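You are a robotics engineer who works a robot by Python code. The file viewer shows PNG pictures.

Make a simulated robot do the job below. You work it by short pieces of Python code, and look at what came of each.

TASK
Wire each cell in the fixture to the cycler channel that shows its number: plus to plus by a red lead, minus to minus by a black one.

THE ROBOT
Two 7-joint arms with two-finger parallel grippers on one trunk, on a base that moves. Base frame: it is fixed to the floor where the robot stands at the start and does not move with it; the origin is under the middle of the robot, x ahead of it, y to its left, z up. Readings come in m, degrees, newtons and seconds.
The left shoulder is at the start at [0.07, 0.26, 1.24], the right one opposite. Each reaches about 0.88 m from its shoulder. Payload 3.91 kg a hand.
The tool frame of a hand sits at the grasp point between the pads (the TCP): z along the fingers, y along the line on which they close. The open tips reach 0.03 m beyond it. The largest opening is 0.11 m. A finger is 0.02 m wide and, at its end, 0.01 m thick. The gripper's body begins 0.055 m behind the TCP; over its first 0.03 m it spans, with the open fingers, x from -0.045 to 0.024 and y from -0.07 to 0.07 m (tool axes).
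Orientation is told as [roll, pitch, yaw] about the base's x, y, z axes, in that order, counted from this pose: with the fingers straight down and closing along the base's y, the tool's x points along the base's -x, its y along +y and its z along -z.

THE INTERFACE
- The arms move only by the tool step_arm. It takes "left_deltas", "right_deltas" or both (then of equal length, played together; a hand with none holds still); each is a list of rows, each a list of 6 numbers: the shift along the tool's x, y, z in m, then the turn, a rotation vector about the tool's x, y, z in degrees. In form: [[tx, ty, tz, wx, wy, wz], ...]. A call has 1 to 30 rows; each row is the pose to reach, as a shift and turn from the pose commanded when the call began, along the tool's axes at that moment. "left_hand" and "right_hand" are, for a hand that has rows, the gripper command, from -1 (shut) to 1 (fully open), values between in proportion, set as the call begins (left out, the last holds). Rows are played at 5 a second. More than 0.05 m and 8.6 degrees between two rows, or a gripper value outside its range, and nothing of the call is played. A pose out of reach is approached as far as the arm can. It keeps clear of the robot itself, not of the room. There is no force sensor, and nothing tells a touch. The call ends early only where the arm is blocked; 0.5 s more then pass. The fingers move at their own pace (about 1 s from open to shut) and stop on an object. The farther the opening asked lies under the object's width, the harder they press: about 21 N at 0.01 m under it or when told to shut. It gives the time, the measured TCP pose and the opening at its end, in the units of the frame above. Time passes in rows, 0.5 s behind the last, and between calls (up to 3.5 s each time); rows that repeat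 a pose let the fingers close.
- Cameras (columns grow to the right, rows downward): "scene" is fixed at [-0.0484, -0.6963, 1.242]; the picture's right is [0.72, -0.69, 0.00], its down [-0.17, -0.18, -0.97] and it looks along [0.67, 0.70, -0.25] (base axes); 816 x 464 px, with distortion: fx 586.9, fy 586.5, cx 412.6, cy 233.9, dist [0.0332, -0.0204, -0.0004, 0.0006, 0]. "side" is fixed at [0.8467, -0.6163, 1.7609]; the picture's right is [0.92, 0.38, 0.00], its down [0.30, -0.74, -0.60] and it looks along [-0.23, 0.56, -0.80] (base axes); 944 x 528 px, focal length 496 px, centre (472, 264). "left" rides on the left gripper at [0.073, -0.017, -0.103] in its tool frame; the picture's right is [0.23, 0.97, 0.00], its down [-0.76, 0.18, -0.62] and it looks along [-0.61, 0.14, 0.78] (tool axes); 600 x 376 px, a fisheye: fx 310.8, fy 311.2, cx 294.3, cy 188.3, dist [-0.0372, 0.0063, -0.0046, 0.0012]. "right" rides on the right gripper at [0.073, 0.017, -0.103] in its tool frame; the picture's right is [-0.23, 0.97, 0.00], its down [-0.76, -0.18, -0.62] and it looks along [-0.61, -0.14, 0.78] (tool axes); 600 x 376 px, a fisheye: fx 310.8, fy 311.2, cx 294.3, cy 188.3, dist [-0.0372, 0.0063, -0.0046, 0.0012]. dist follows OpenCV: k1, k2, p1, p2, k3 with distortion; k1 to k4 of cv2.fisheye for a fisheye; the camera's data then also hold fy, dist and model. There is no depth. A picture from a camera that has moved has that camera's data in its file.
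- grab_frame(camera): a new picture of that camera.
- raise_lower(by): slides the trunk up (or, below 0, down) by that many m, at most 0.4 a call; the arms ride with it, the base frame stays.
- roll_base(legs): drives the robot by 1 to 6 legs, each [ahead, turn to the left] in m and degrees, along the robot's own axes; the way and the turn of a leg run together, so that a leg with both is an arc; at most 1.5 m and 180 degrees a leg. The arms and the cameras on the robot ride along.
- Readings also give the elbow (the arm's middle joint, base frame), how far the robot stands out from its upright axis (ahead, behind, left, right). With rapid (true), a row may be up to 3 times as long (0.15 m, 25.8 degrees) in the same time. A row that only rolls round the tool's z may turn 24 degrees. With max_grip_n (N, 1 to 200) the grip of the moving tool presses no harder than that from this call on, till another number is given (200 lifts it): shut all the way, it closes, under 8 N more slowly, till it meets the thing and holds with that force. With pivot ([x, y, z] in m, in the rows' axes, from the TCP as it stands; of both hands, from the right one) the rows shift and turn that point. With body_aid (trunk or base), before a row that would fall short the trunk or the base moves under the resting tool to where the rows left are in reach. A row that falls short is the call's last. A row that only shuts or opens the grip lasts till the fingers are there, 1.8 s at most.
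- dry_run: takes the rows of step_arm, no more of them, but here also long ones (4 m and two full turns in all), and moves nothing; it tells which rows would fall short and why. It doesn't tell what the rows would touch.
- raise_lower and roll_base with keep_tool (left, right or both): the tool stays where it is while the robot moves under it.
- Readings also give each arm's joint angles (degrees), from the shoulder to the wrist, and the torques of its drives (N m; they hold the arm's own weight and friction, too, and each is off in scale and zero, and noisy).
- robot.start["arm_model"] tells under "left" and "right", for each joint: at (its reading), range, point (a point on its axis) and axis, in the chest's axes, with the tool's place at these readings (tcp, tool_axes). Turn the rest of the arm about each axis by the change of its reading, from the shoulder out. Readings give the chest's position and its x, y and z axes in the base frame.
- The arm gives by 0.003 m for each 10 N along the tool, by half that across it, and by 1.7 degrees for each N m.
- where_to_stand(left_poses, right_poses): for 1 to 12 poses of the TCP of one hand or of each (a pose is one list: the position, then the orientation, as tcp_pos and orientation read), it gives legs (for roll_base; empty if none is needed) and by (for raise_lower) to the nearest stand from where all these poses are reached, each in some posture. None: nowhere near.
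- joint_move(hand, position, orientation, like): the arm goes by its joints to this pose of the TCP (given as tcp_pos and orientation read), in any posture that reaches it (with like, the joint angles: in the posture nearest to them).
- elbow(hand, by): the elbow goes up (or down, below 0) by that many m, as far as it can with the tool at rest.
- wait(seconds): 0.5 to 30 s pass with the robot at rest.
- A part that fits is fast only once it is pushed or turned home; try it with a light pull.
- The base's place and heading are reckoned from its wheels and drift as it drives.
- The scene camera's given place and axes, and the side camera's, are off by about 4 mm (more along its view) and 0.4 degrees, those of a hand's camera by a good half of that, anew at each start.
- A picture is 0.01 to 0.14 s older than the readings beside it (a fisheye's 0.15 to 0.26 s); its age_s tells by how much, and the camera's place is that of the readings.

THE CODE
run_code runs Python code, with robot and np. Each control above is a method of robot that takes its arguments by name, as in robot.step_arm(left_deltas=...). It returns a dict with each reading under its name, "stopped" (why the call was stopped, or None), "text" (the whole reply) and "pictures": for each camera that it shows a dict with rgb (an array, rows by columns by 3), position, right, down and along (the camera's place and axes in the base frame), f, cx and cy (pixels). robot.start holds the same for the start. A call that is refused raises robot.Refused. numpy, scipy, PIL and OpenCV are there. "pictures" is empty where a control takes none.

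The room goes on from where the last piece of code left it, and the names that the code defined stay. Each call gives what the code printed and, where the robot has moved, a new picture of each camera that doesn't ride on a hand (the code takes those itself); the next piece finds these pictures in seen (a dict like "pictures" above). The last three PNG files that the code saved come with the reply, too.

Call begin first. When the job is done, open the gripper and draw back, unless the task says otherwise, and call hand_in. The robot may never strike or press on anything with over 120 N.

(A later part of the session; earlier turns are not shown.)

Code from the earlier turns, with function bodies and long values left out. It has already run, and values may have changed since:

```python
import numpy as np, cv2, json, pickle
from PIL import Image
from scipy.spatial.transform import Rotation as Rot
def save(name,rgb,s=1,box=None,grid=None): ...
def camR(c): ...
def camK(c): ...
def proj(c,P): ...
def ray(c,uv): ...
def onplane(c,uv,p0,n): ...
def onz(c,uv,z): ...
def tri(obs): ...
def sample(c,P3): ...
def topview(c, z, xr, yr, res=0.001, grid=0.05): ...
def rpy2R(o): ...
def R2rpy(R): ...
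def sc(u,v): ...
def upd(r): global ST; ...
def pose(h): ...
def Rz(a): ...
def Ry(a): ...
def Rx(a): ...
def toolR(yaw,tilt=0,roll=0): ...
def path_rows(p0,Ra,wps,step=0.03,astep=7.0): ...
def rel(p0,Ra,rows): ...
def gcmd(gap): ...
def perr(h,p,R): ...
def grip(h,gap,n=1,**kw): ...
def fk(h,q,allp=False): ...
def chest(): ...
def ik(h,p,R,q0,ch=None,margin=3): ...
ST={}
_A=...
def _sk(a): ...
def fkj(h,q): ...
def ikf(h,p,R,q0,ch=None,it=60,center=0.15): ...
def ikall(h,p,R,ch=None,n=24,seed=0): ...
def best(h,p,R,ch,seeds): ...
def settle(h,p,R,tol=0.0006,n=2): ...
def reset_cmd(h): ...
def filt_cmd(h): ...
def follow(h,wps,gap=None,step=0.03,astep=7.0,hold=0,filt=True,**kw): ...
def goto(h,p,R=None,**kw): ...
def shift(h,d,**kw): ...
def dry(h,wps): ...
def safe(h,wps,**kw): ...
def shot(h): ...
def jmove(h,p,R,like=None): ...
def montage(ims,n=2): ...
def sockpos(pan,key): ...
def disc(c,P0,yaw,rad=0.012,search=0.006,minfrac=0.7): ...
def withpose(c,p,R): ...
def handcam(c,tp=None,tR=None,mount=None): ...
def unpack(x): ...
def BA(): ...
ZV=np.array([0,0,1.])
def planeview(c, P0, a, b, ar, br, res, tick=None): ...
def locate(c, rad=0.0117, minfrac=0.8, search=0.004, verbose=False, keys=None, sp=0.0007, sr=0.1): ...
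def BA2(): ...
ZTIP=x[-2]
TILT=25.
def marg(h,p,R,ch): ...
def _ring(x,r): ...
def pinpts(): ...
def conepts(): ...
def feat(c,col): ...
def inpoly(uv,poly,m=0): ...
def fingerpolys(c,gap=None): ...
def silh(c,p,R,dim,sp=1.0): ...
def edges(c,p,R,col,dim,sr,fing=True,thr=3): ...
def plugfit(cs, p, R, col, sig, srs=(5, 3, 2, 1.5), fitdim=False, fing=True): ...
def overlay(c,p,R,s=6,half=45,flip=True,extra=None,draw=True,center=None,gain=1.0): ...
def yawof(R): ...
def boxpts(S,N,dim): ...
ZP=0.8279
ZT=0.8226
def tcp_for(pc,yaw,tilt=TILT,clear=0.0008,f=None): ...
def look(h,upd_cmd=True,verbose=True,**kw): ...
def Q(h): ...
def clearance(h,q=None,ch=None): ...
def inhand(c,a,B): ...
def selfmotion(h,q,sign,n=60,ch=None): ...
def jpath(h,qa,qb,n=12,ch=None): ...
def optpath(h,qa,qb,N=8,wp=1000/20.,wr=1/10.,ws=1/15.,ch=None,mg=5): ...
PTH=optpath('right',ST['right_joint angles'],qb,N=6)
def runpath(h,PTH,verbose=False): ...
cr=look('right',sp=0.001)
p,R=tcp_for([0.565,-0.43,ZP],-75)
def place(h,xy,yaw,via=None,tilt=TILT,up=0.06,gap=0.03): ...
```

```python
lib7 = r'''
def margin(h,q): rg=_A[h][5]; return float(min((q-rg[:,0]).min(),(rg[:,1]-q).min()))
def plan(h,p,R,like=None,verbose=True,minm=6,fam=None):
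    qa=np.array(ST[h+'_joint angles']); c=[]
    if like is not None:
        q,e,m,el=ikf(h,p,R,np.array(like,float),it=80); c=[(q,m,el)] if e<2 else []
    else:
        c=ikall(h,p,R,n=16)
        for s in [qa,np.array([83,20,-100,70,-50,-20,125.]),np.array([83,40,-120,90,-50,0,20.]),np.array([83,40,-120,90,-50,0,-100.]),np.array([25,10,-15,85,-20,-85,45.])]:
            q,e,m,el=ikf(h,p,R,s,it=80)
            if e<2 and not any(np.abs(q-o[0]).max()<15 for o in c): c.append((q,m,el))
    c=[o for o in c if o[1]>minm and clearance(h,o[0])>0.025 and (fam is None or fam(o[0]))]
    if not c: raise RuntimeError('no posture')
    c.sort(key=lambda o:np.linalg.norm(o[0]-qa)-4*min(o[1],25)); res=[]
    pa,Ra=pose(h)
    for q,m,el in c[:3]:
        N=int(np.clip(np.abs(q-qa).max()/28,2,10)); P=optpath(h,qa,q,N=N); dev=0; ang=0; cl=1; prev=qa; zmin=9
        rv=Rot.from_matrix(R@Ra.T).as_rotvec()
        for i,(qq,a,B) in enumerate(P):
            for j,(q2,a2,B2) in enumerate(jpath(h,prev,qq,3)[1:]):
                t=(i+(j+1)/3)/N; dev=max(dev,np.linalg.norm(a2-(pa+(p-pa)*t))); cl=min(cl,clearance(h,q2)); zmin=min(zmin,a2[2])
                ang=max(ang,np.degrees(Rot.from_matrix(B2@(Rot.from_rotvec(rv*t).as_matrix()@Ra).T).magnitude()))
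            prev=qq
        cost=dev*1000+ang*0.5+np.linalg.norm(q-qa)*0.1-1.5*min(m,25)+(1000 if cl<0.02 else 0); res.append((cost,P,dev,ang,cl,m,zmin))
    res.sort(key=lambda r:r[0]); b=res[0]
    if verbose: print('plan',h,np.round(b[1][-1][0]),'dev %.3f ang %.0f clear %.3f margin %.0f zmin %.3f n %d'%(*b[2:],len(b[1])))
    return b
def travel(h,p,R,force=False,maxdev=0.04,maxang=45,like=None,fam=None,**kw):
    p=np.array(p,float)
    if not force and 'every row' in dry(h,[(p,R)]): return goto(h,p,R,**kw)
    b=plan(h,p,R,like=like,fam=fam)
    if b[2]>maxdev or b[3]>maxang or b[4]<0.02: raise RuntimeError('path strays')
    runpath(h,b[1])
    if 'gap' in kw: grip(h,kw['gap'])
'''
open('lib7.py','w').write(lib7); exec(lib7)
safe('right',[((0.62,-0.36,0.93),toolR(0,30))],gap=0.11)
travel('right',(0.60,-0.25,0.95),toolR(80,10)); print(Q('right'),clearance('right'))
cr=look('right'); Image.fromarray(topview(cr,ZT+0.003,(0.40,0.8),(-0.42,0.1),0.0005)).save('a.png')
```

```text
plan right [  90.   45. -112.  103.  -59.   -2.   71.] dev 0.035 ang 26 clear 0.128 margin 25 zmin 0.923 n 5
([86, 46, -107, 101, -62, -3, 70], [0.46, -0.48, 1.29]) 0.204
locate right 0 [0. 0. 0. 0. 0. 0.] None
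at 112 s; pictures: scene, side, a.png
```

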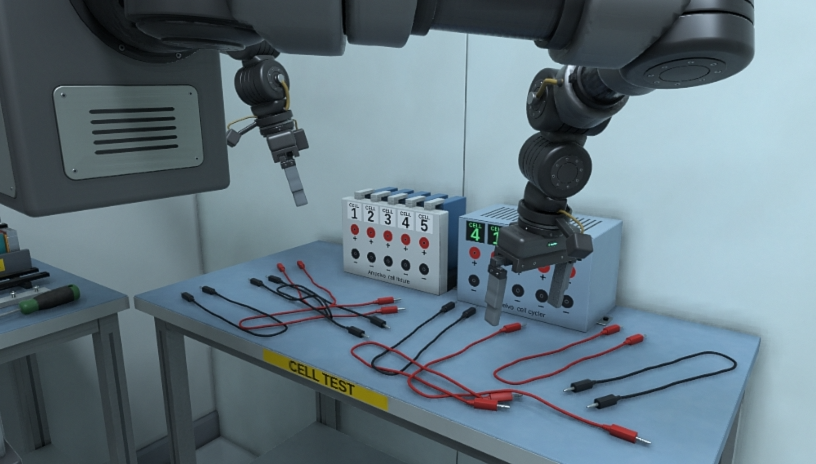

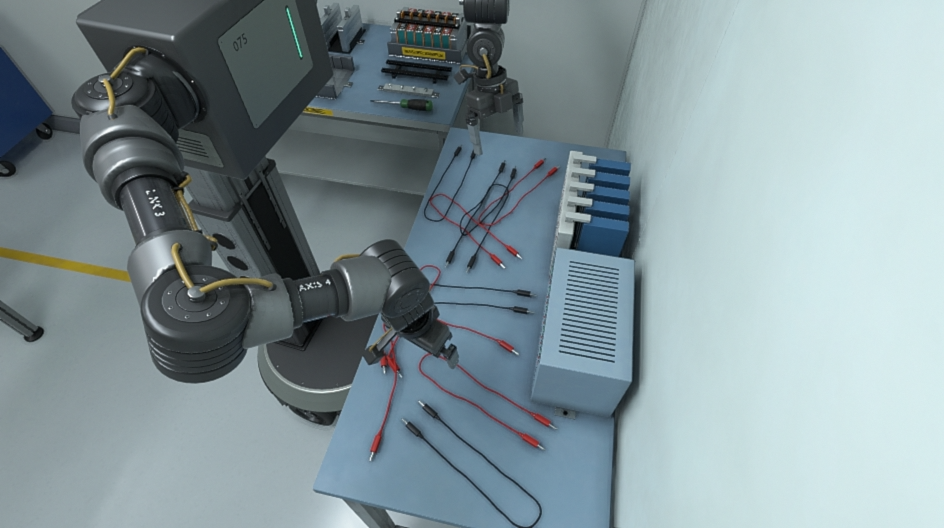

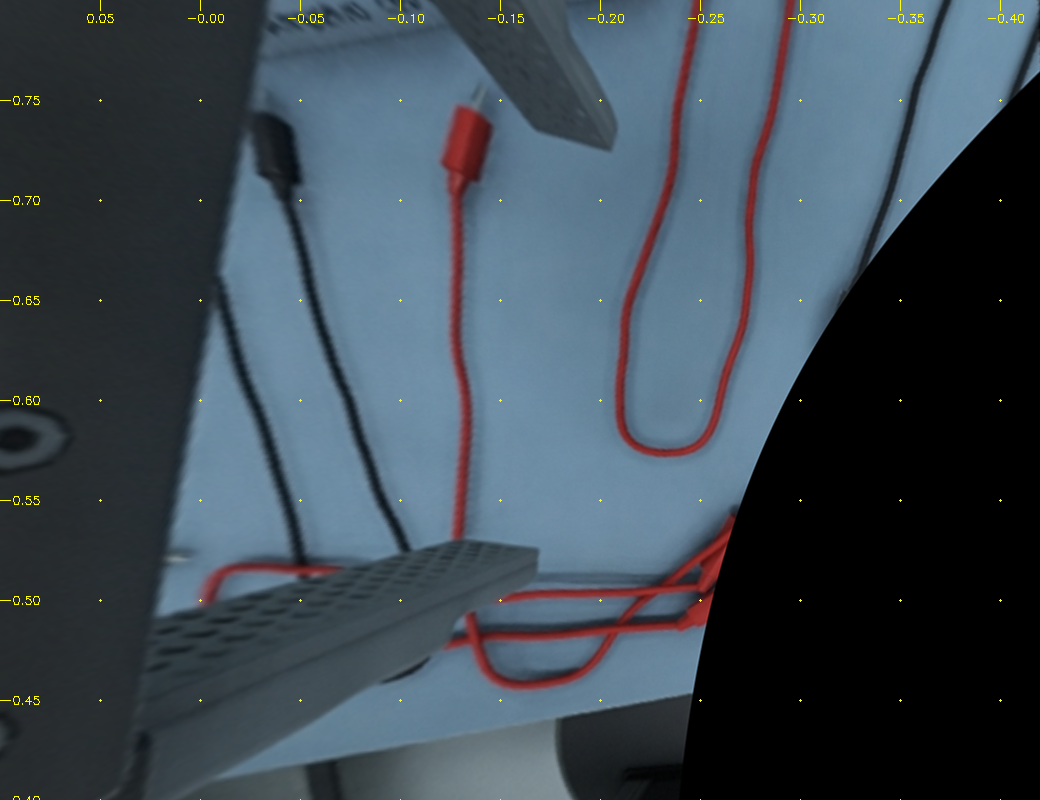

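```python
travel('right',(0.52,-0.20,0.93),toolR(80,-15)); print(Q('right'),clearance('right'))
cr=look('right'); 
travel('right',(0.50,-0.07,0.93),toolR(80,-15)); print(Q('right'),clearance('right'))
cr2=look('right'); 
Image.fromarray(np.vstack([topview(cr,ZT+0.003,(0.42,0.62),(-0.36,0.04),0.0003),topview(cr2,ZT+0.003,(0.42,0.62),(-0.36,0.04),0.0003)])).save('a.png')
```

```text
([92, 21, -122, 111, -75, -5, 104], [0.53, -0.33, 1.31]) 0.231
locate right 3 [ 0.42  0.29  0.67 -0.   -0.09  0.04] 0.038142621021948785
([90, 0, -124, 100, -71, 1, 114], [0.54, -0.19, 1.32]) 0.229
locate right 4 [ 0.55 -0.74 -0.69 -0.13  0.   -0.  ] 0.059479691816004036
at 116 s; pictures: scene, side, a.png
```

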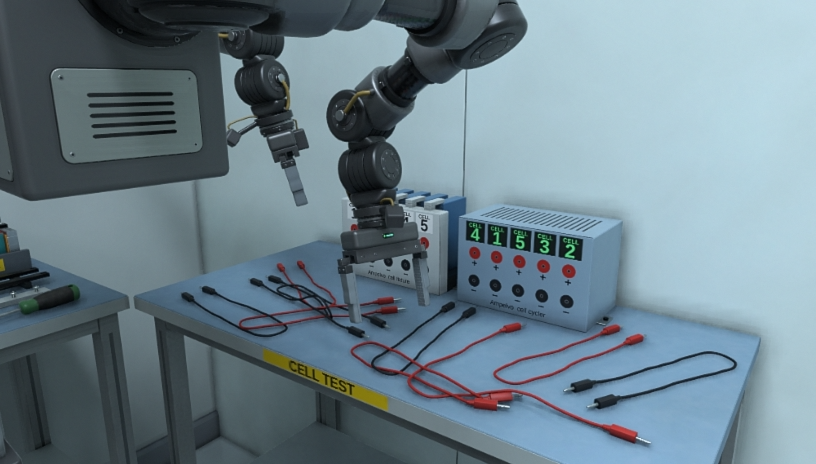

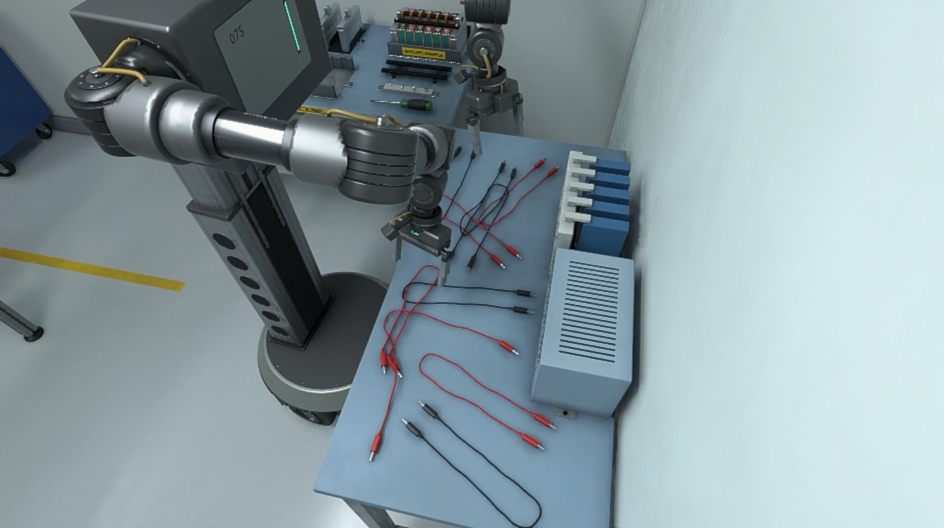

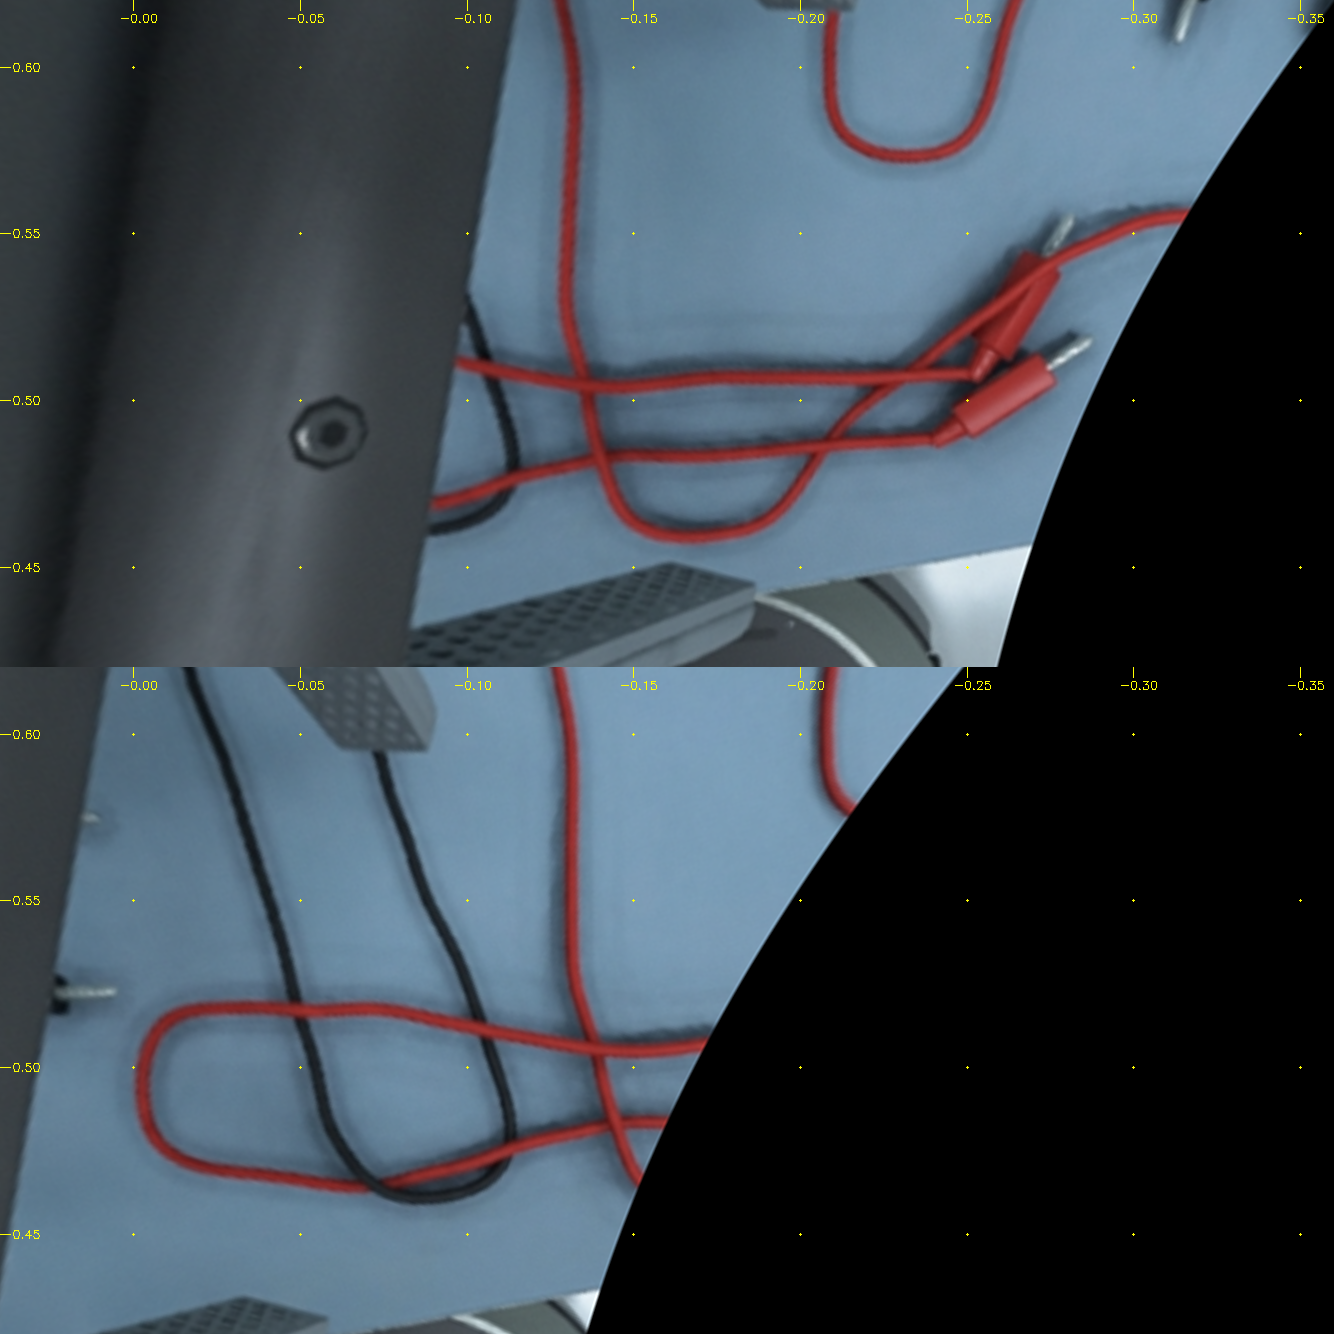

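```python
travel('right',(0.60,-0.25,0.97),toolR(50,10)); travel('right',(0.66,-0.28,0.97),toolR(10,25)); print(Q('right'))
for yw in (0,-20):
    print(dry('left',[((0.50,0.1,0.98),toolR(yw,0)),((0.49,0.003,0.89),toolR(yw,0)),((0.49,0.003,0.85),toolR(yw,0)),((0.5,0.06,0.95),toolR(yw,0)),((0.53,0.16,1.2),toolR(yw,0))]))
for q,m,el in ikall('left',(0.49,0.003,0.85),toolR(0,0)): print(np.round(q),round(m))
for q,m,el in ikall('left',(0.49,0.003,0.85),toolR(180,0)): print('180',np.round(q),round(m))
for q,m,el in ikall('left',(0.53,0.16,1.2),toolR(180,0)): print('180 up',np.round(q),round(m))
```

```text
([87, 49, -112, 105, -49, -26, 134], [0.45, -0.5, 1.31])
left hand would fall short: row 1, 2, 4, 5 (row 1: joint 5, 7 at its end (1 is at the shoulder); short by 0.031 m and 6.0 degrees; another posture of the arm reaches the last pose; with body_aid the robot looks for a place from which the rows are in reach)
every row is in reach
[  14.  -12.  -38.   88.   -1. -106.   36.] 9
[  66.   -6. -102.   78.  -76.  -21.  168.] 4
[  86.  -17. -137.   85.  -44.   -0. -172.] 0
180 [  74.   -8. -115.   81.  -65.  -12.   -5.] 15
180 [  13.  -15.  -31.   87.  -20. -107. -133.] 8
180 [  27.   -9.  -67.   79.   70. -113.  172.] 0
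180 up [ 128.   15. -119.  112.  -60.   27.    0.] 24
at 120 s; pictures: scene, side
```

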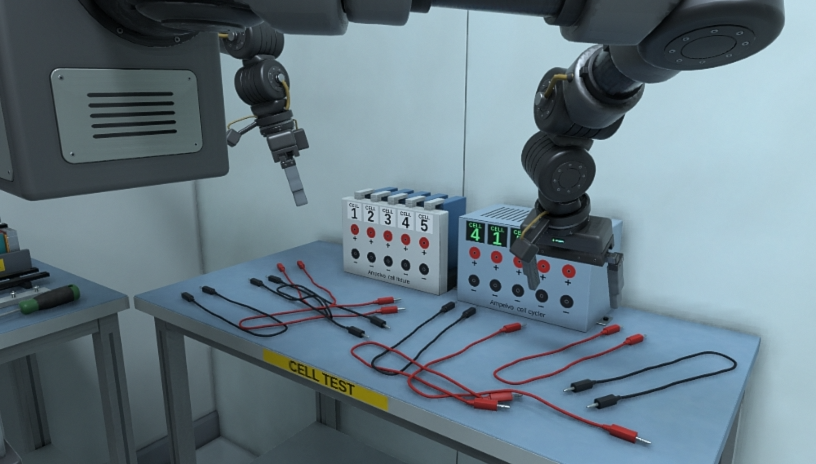

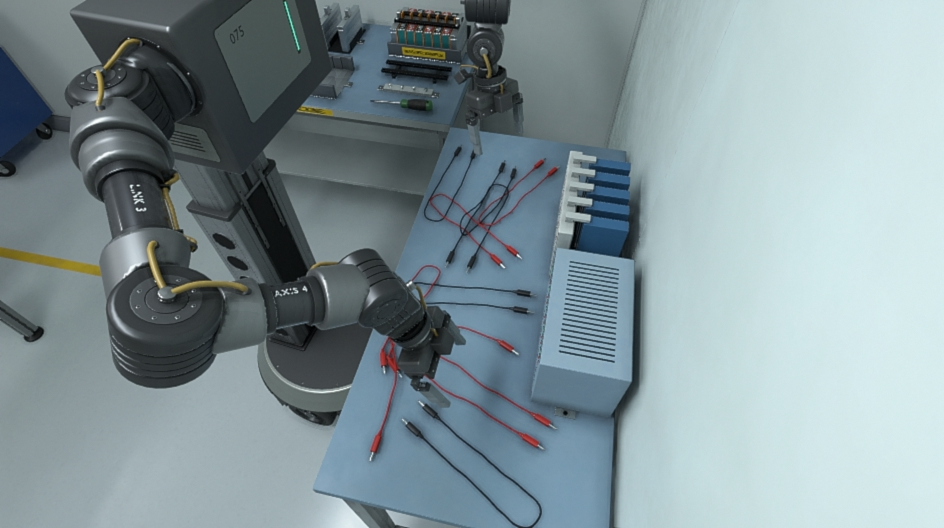

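```python
safe('left',[((0.53,0.15,1.0),toolR(-100,0)),((0.495,0.02,0.93),toolR(-179,0)),((0.49,0.0,0.885),toolR(-179,0))],gap=0.024,hold=1); print(Q('left'),clearance('left'))
cl=look('left')
def marktop(c,z,ctr,half=0.08,res=0.0003,pts=(),grid=0.02):
    im=topview(c,z,(ctr[0]-half,ctr[0]+half),(ctr[1]-half,ctr[1]+half),res,grid=grid)
    for p in pts: cv2.circle(im,(int((ctr[1]+half-p[1])/res),int((ctr[0]+half-p[0])/res)),5,(0,255,0),1)
    return im
Image.fromarray(marktop(cl,ZT+0.002,(0.49,0.0),pts=[cl['ep']])).save('a.png')
```

```text
([84, -11, -122, 87, -59, -4, 4], [0.49, 0.2, 1.27]) 0.201
locate left 0 [0. 0. 0. 0. 0. 0.] None
at 126 s; pictures: scene, side, a.png
```

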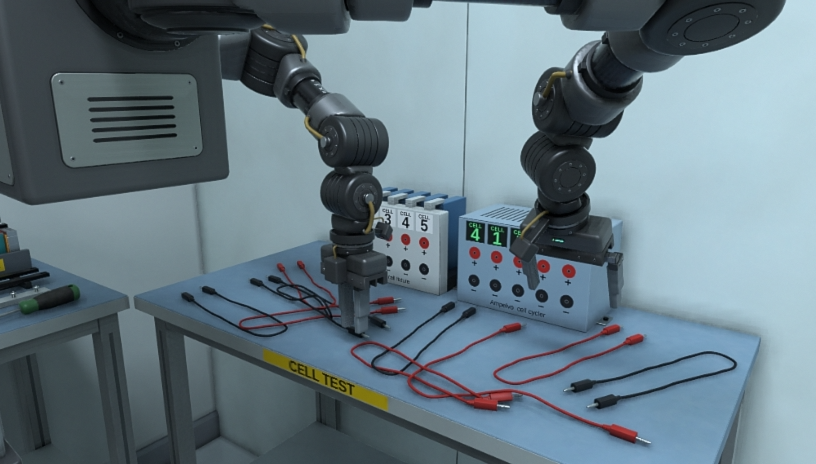

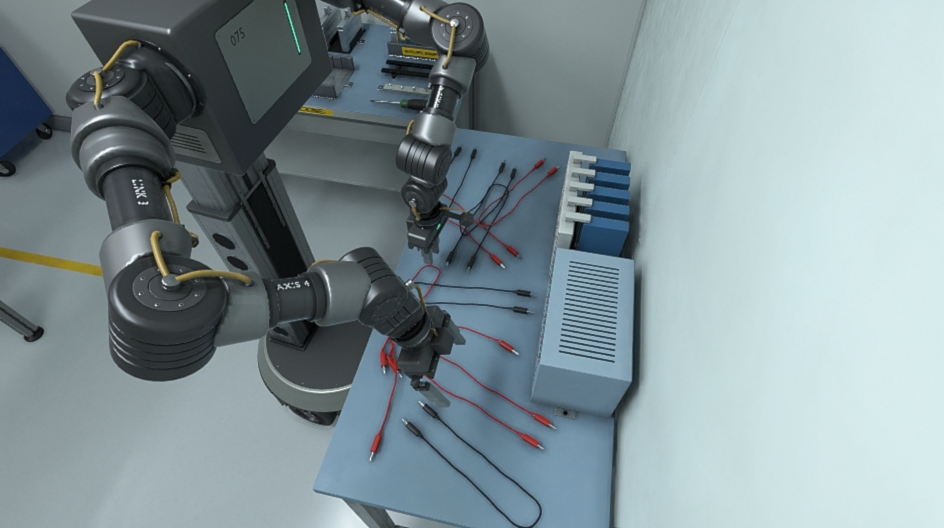

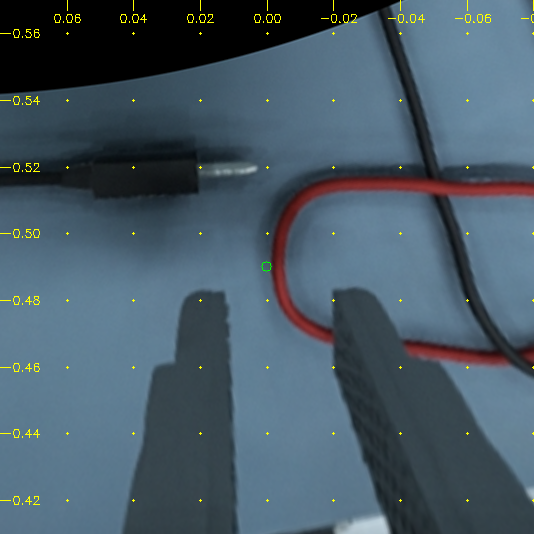

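```python
goto('left',(0.491,-0.003,ZT+ZTIP+0.0006),step=0.012,hold=1); print(grip('left',0,max_grip_n=200))
follow('left',[((0.492,0.01,0.88),toolR(-179,0)),((0.505,0.06,0.97),toolR(-179,0))],step=0.012,hold=1); print(ST['left_finger_gap'])
cs=shot('scene'); save('a.png',cs['rgb'],3,(250,200,660,450))
```

```text
0.0035
0.0035
at 131 s; pictures: scene, side, a.png
```

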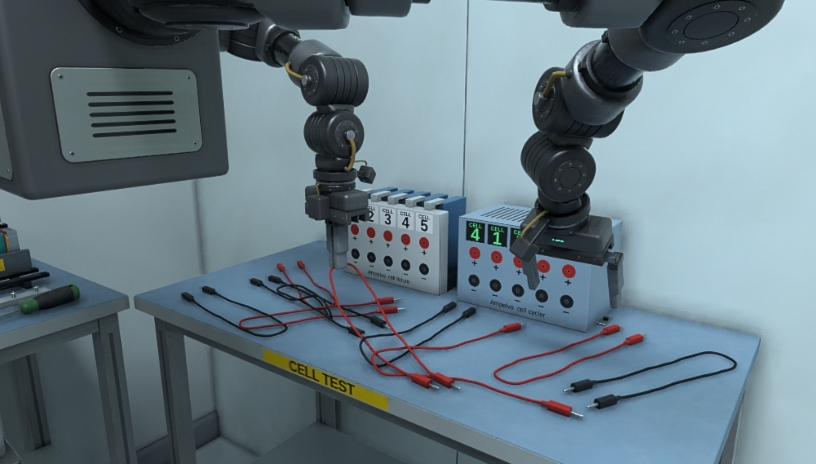

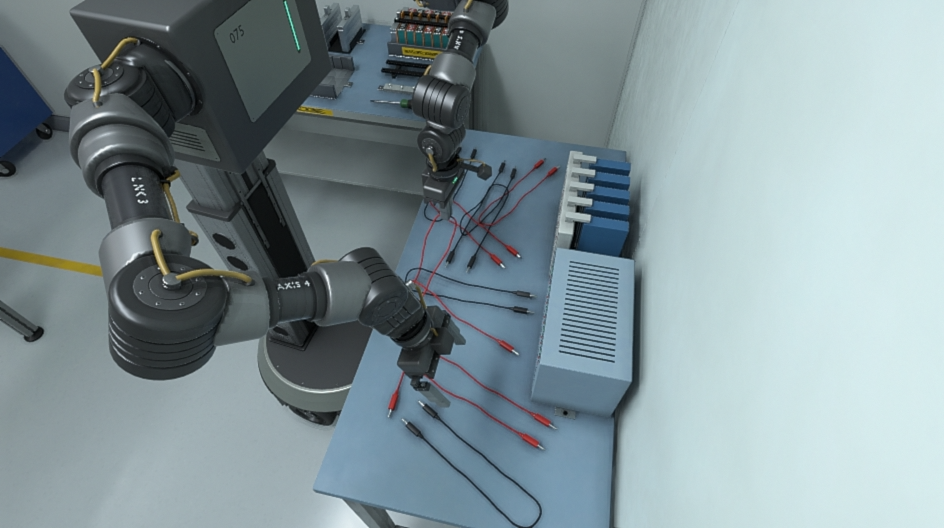

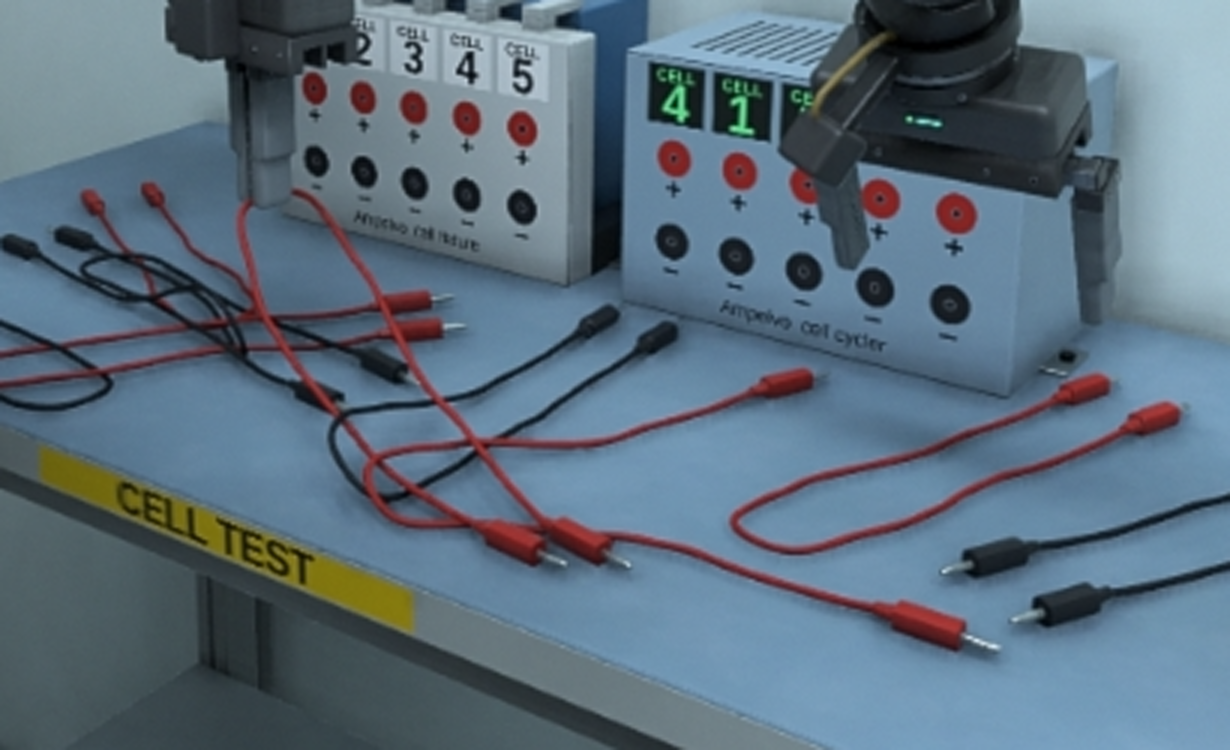

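```python
ims=[]
for p in ((0.515,0.04,1.04),(0.52,0.01,1.11)):
    safe('left',[(p,toolR(-179,0))],step=0.012,hold=2); ims.append(cv2.resize(shot('scene')['rgb'][130:450,250:660],None,fx=2,fy=2,interpolation=cv2.INTER_CUBIC))
Image.fromarray(montage(ims,2)).save('a.png'); print(Q('left'))
```

```text
([109, -5, -107, 99, -69, 16, 9], [0.48, 0.23, 1.45])
at 136 s; pictures: scene, side, a.png
```

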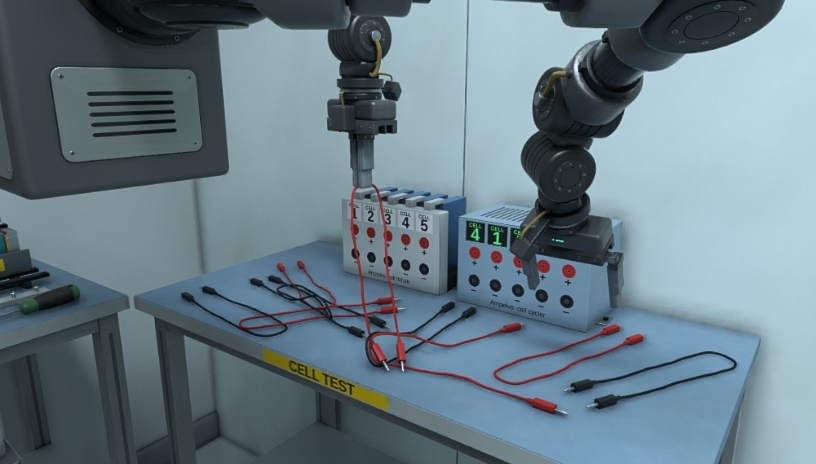

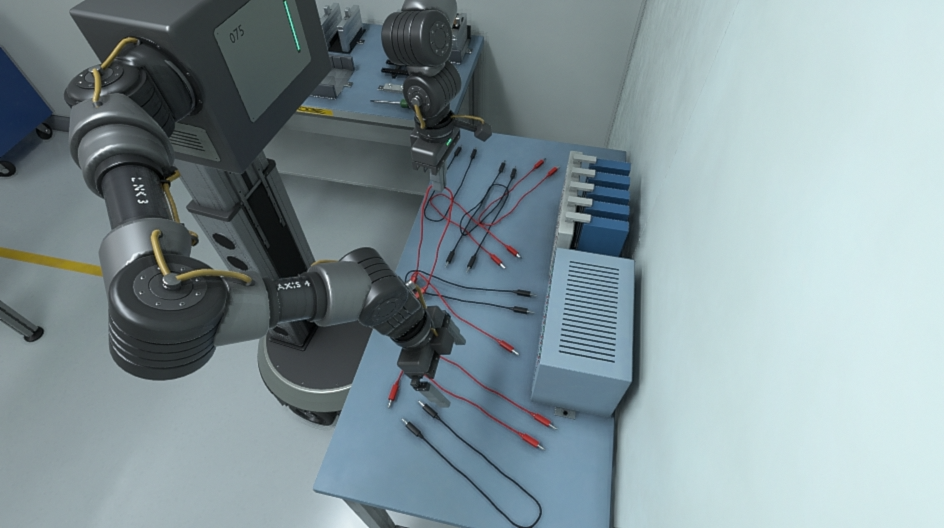

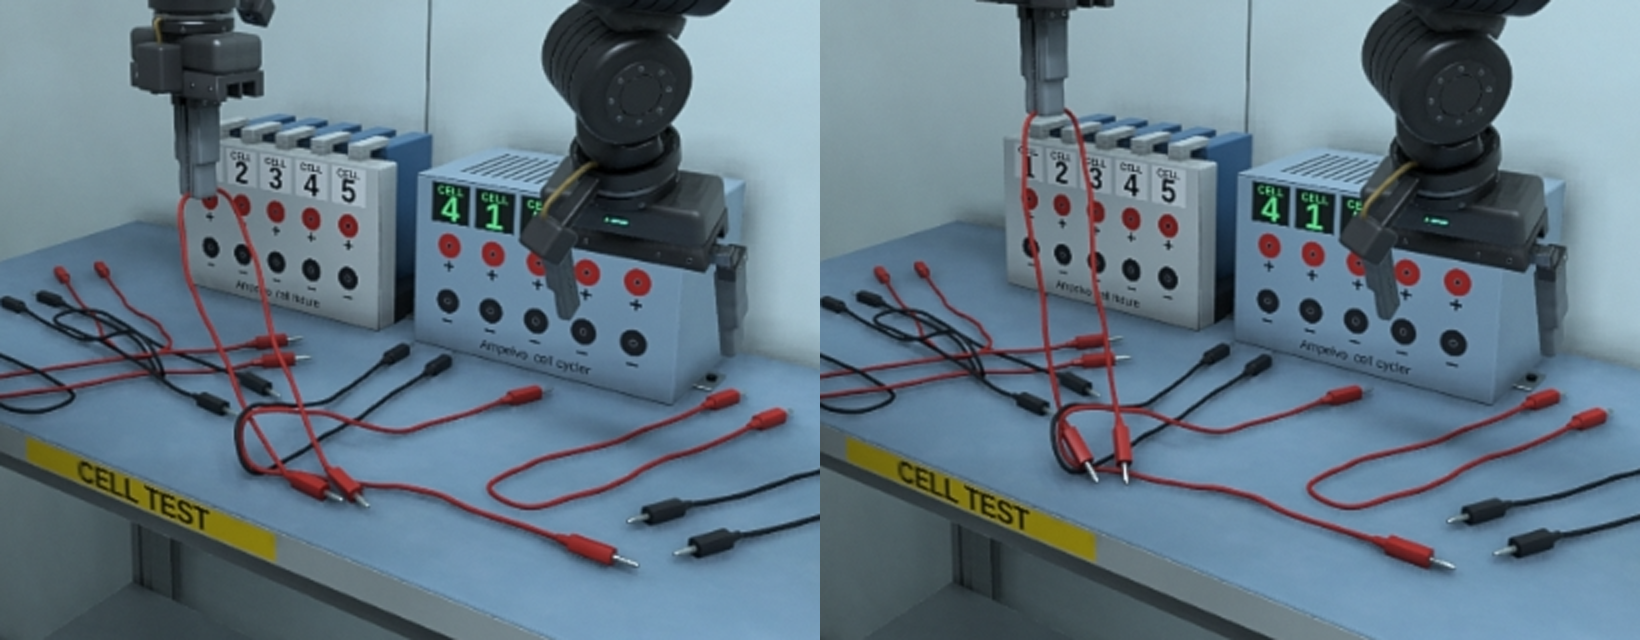

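```python
ims=[]
for p in ((0.515,0.0,1.15),(0.515,0.0,1.20)):
    safe('left',[(p,toolR(-179,0))],step=0.008,hold=3); ims.append(cv2.resize(shot('scene')['rgb'][130:450,250:660],None,fx=2,fy=2,interpolation=cv2.INTER_CUBIC))
Image.fromarray(montage(ims,2)).save('a.png'); print(Q('left'))
```

```text
([121, -5, -104, 98, -69, 28, 10], [0.45, 0.23, 1.52])
at 140 s; pictures: scene, side, a.png
```

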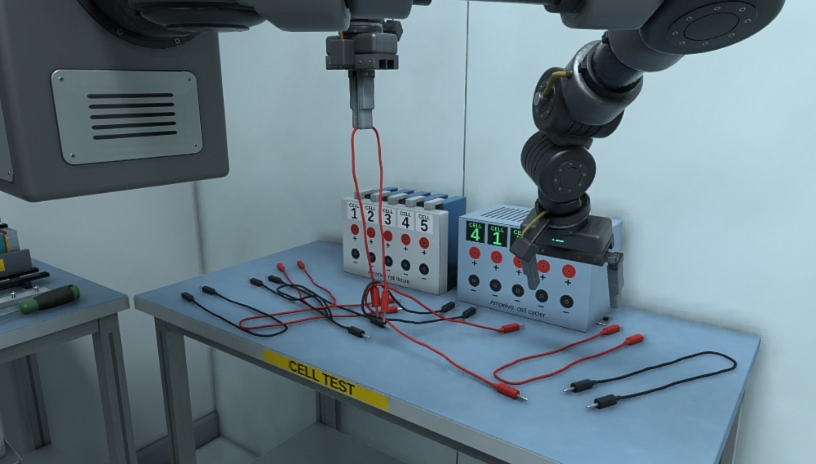

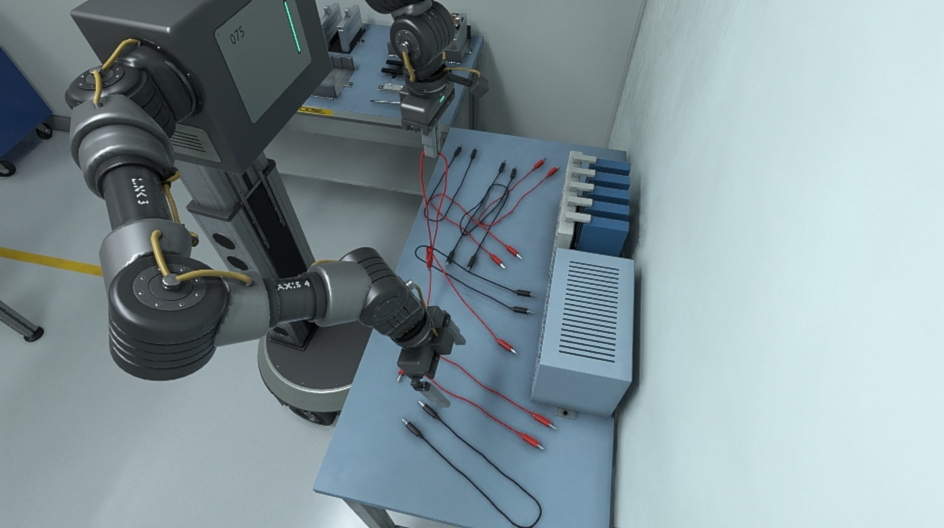

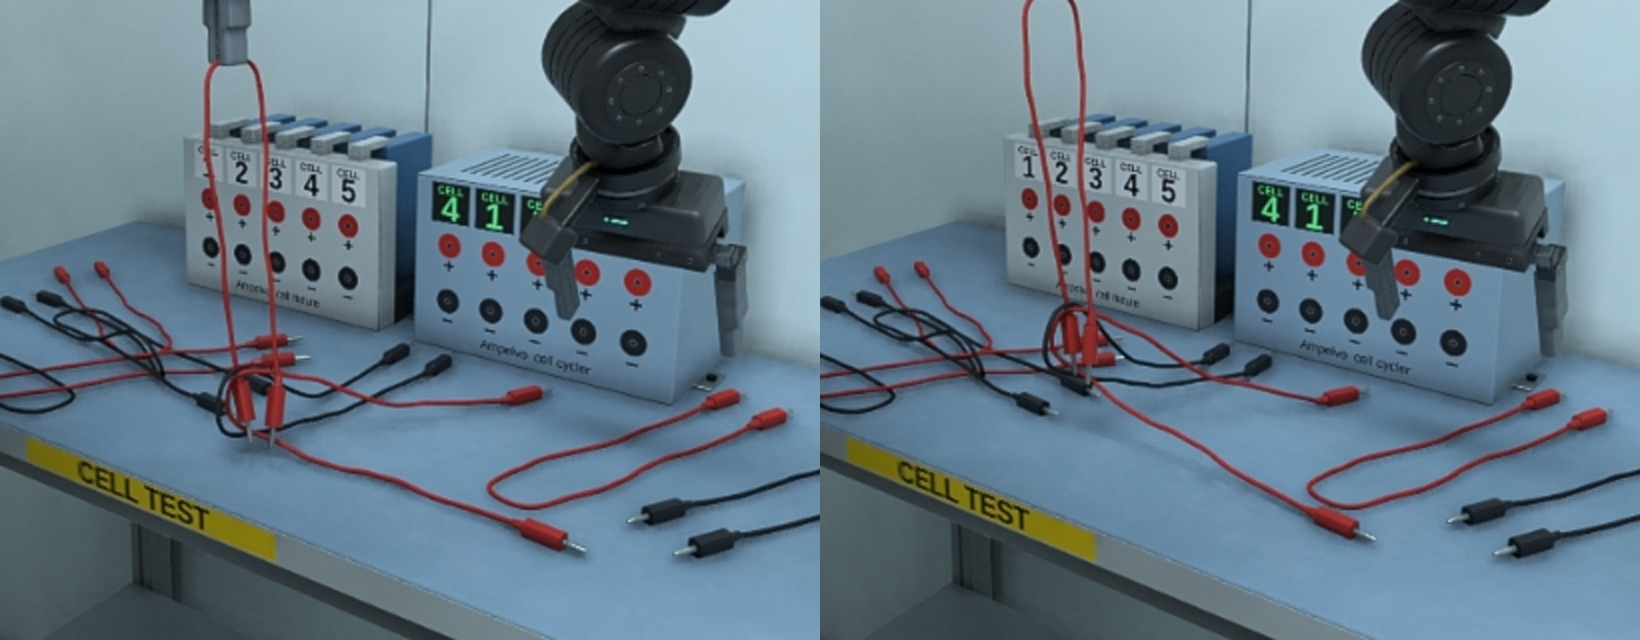

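```python
travel('right',(0.63,-0.2,0.97),toolR(70,25)); travel('right',(0.60,-0.12,0.92),toolR(125,35)); print(Q('right'),clearance('right'))
cr=look('right'); 
cs=shot('scene'); cd=shot('side')
Image.fromarray(np.hstack([overlay(cr,np.array([0.52,0.0,0.9]),np.eye(3),s=4,half=100,draw=False),overlay(cs,np.array([0.52,0.0,0.9]),np.eye(3),s=10,half=40,draw=False,flip=False)])).save('a.png')
```

```text
([87, 27, -126, 81, -35, 34, 32], [0.52, -0.37, 1.29]) 0.109
locate right 5 [ 0.27 -1.8   0.2   0.2  -0.   -0.07] 0.038333664980416175
at 145 s; pictures: scene, side, a.png
```

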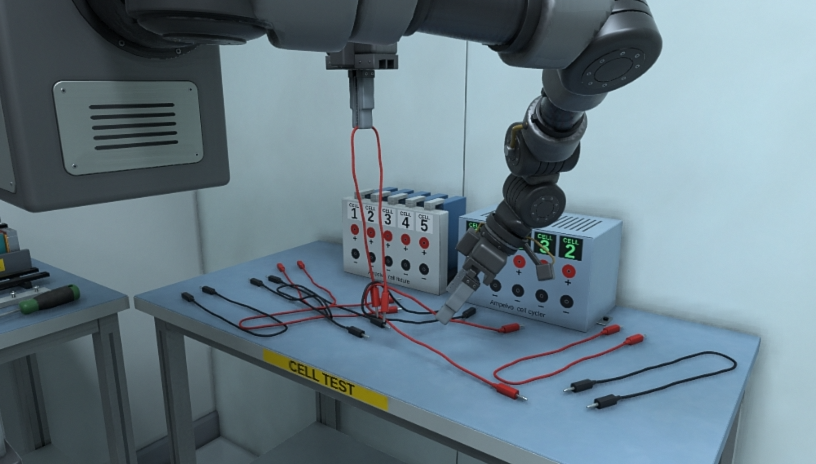

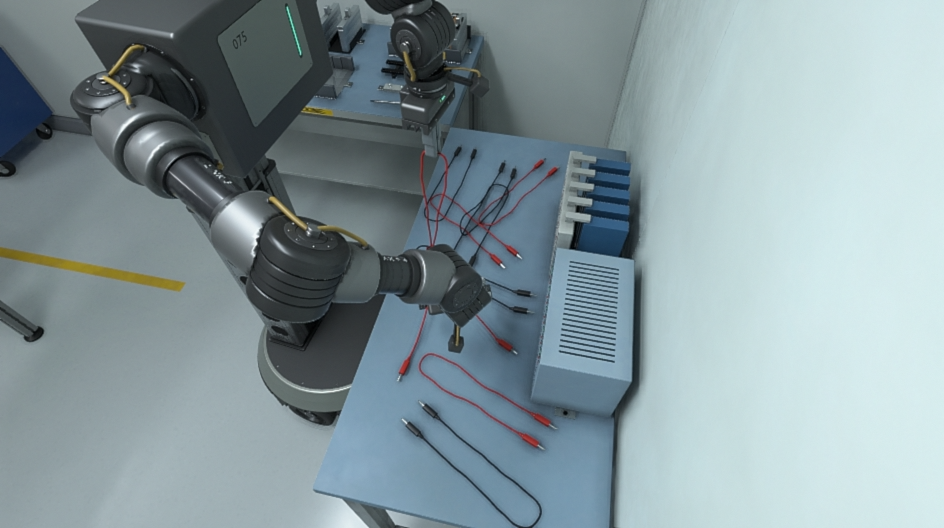

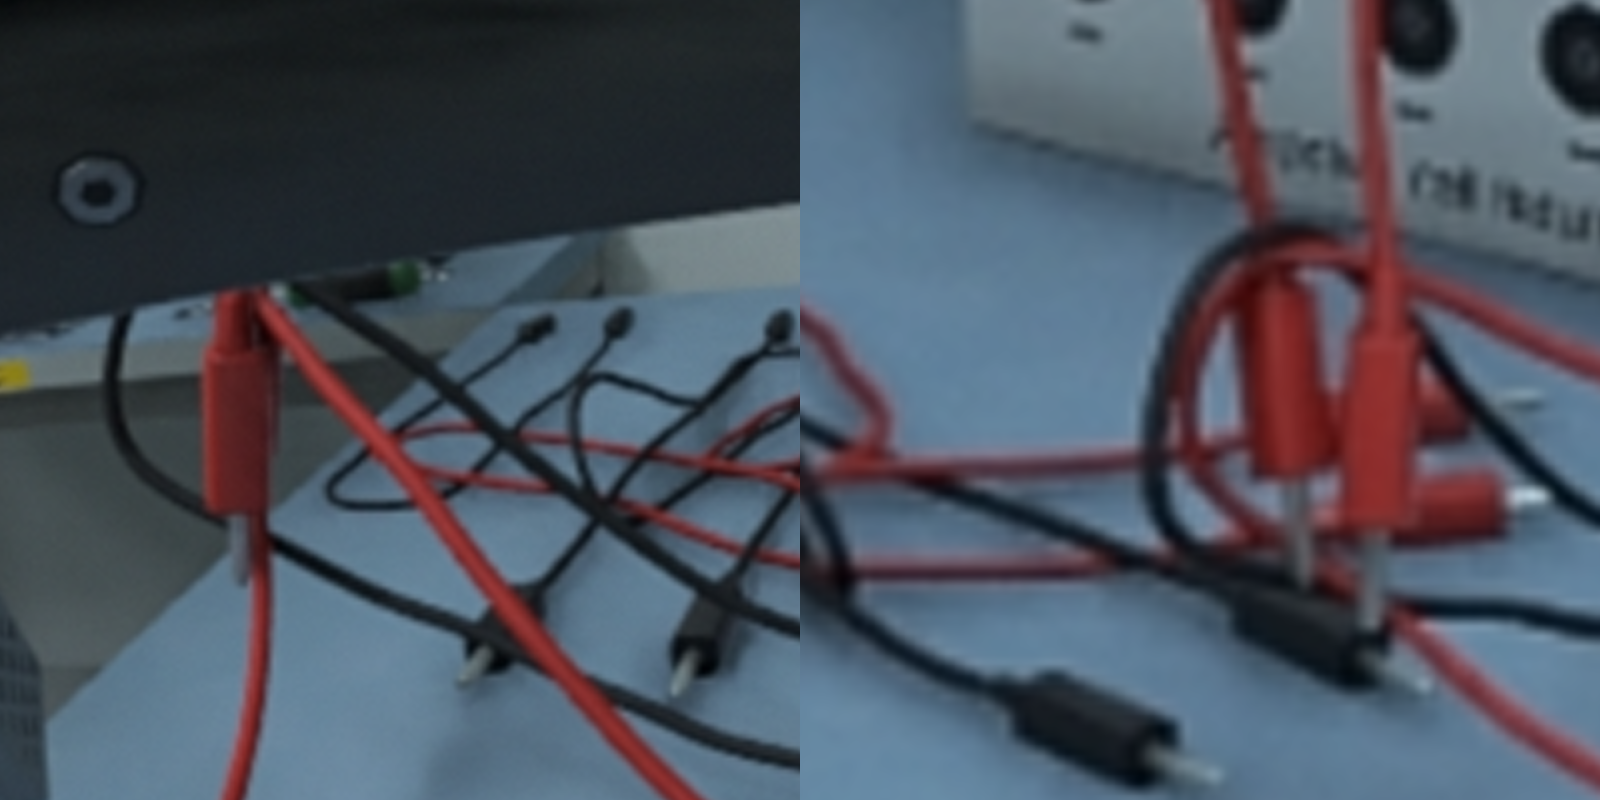

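```python
travel('right',(0.63,-0.2,0.97),toolR(70,25)); travel('right',(0.68,-0.27,0.97),toolR(10,25))
ims=[]
for p in ((0.51,0.06,1.20),(0.51,0.12,1.20)):
    safe('left',[(p,toolR(-179,0))],step=0.03,hold=4); ims.append(cv2.resize(shot('scene')['rgb'][130:450,250:660],None,fx=2,fy=2,interpolation=cv2.INTER_CUBIC))
Image.fromarray(montage(ims,2)).save('a.png'); print(Q('left'))
```

```text
([121, 13, -106, 113, -70, 25, 6], [0.44, 0.35, 1.52])
at 155 s; pictures: scene, side, a.png
```

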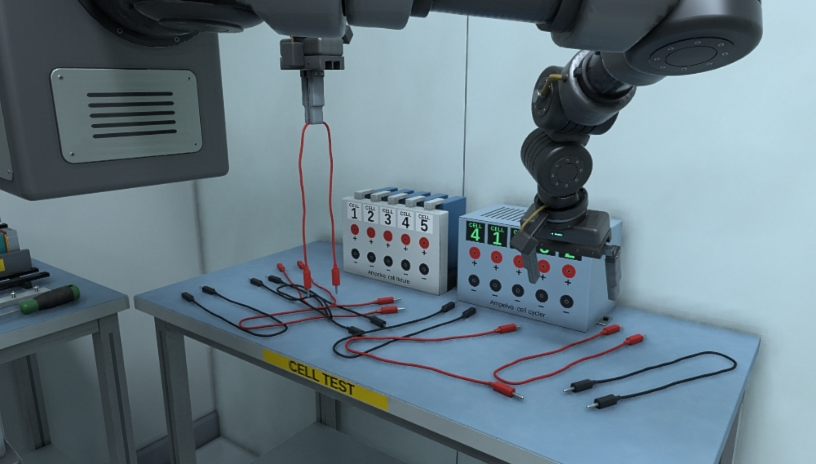

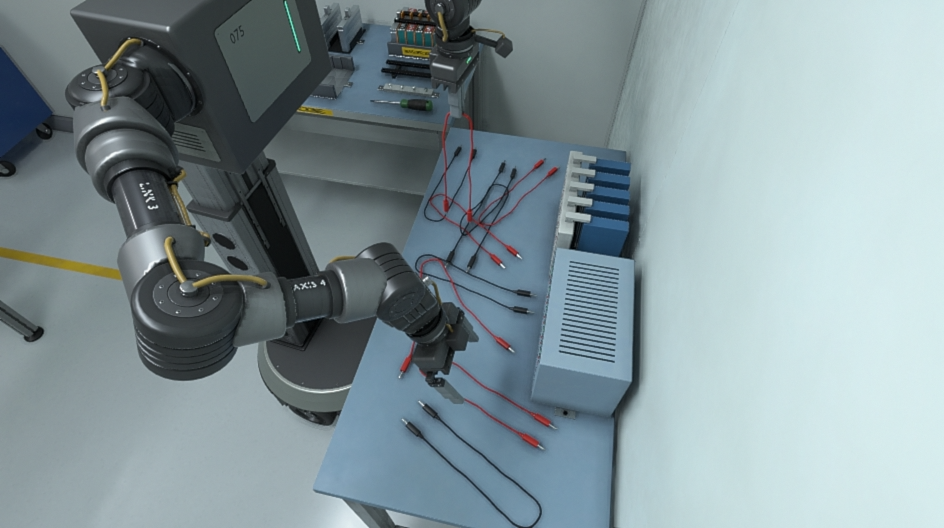

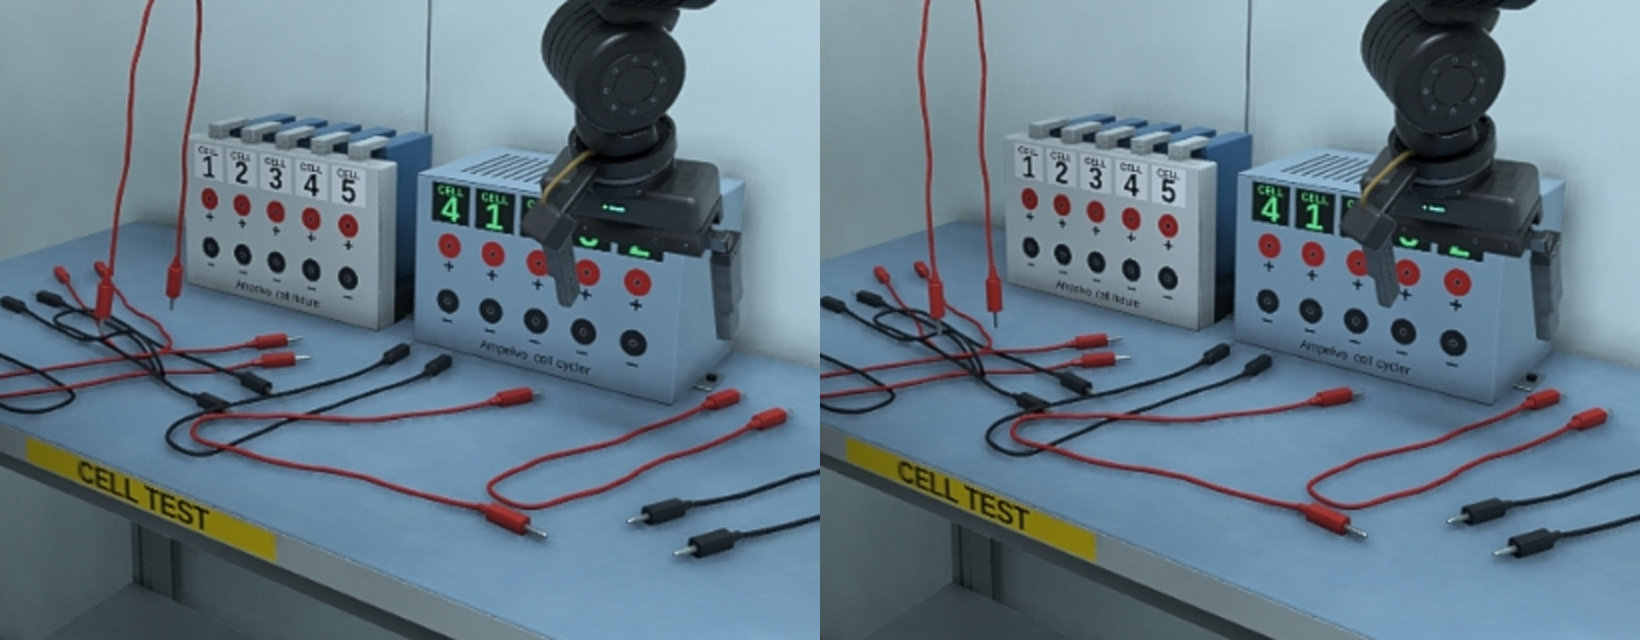

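```python
safe('left',[((0.50,0.30,1.21),toolR(-179,0))],step=0.02)
travel('right',(0.58,-0.15,0.97),toolR(80,5)); travel('right',(0.52,-0.03,0.92),toolR(90,-10),gap=0.11,hold=1); print(Q('right'),clearance('right'))
cr=look('right'); Image.fromarray(marktop(cr,ZT+0.003,(0.52,-0.02),half=0.13)).save('a.png')
```

```text
([86, -1, -119, 92, -71, -3, 99], [0.53, -0.19, 1.3]) 0.211
locate right 2 [ 0.23 -0.27  0.11  0.   -0.01 -0.03] 0.013881109064727719
at 164 s; pictures: scene, side, a.png
```

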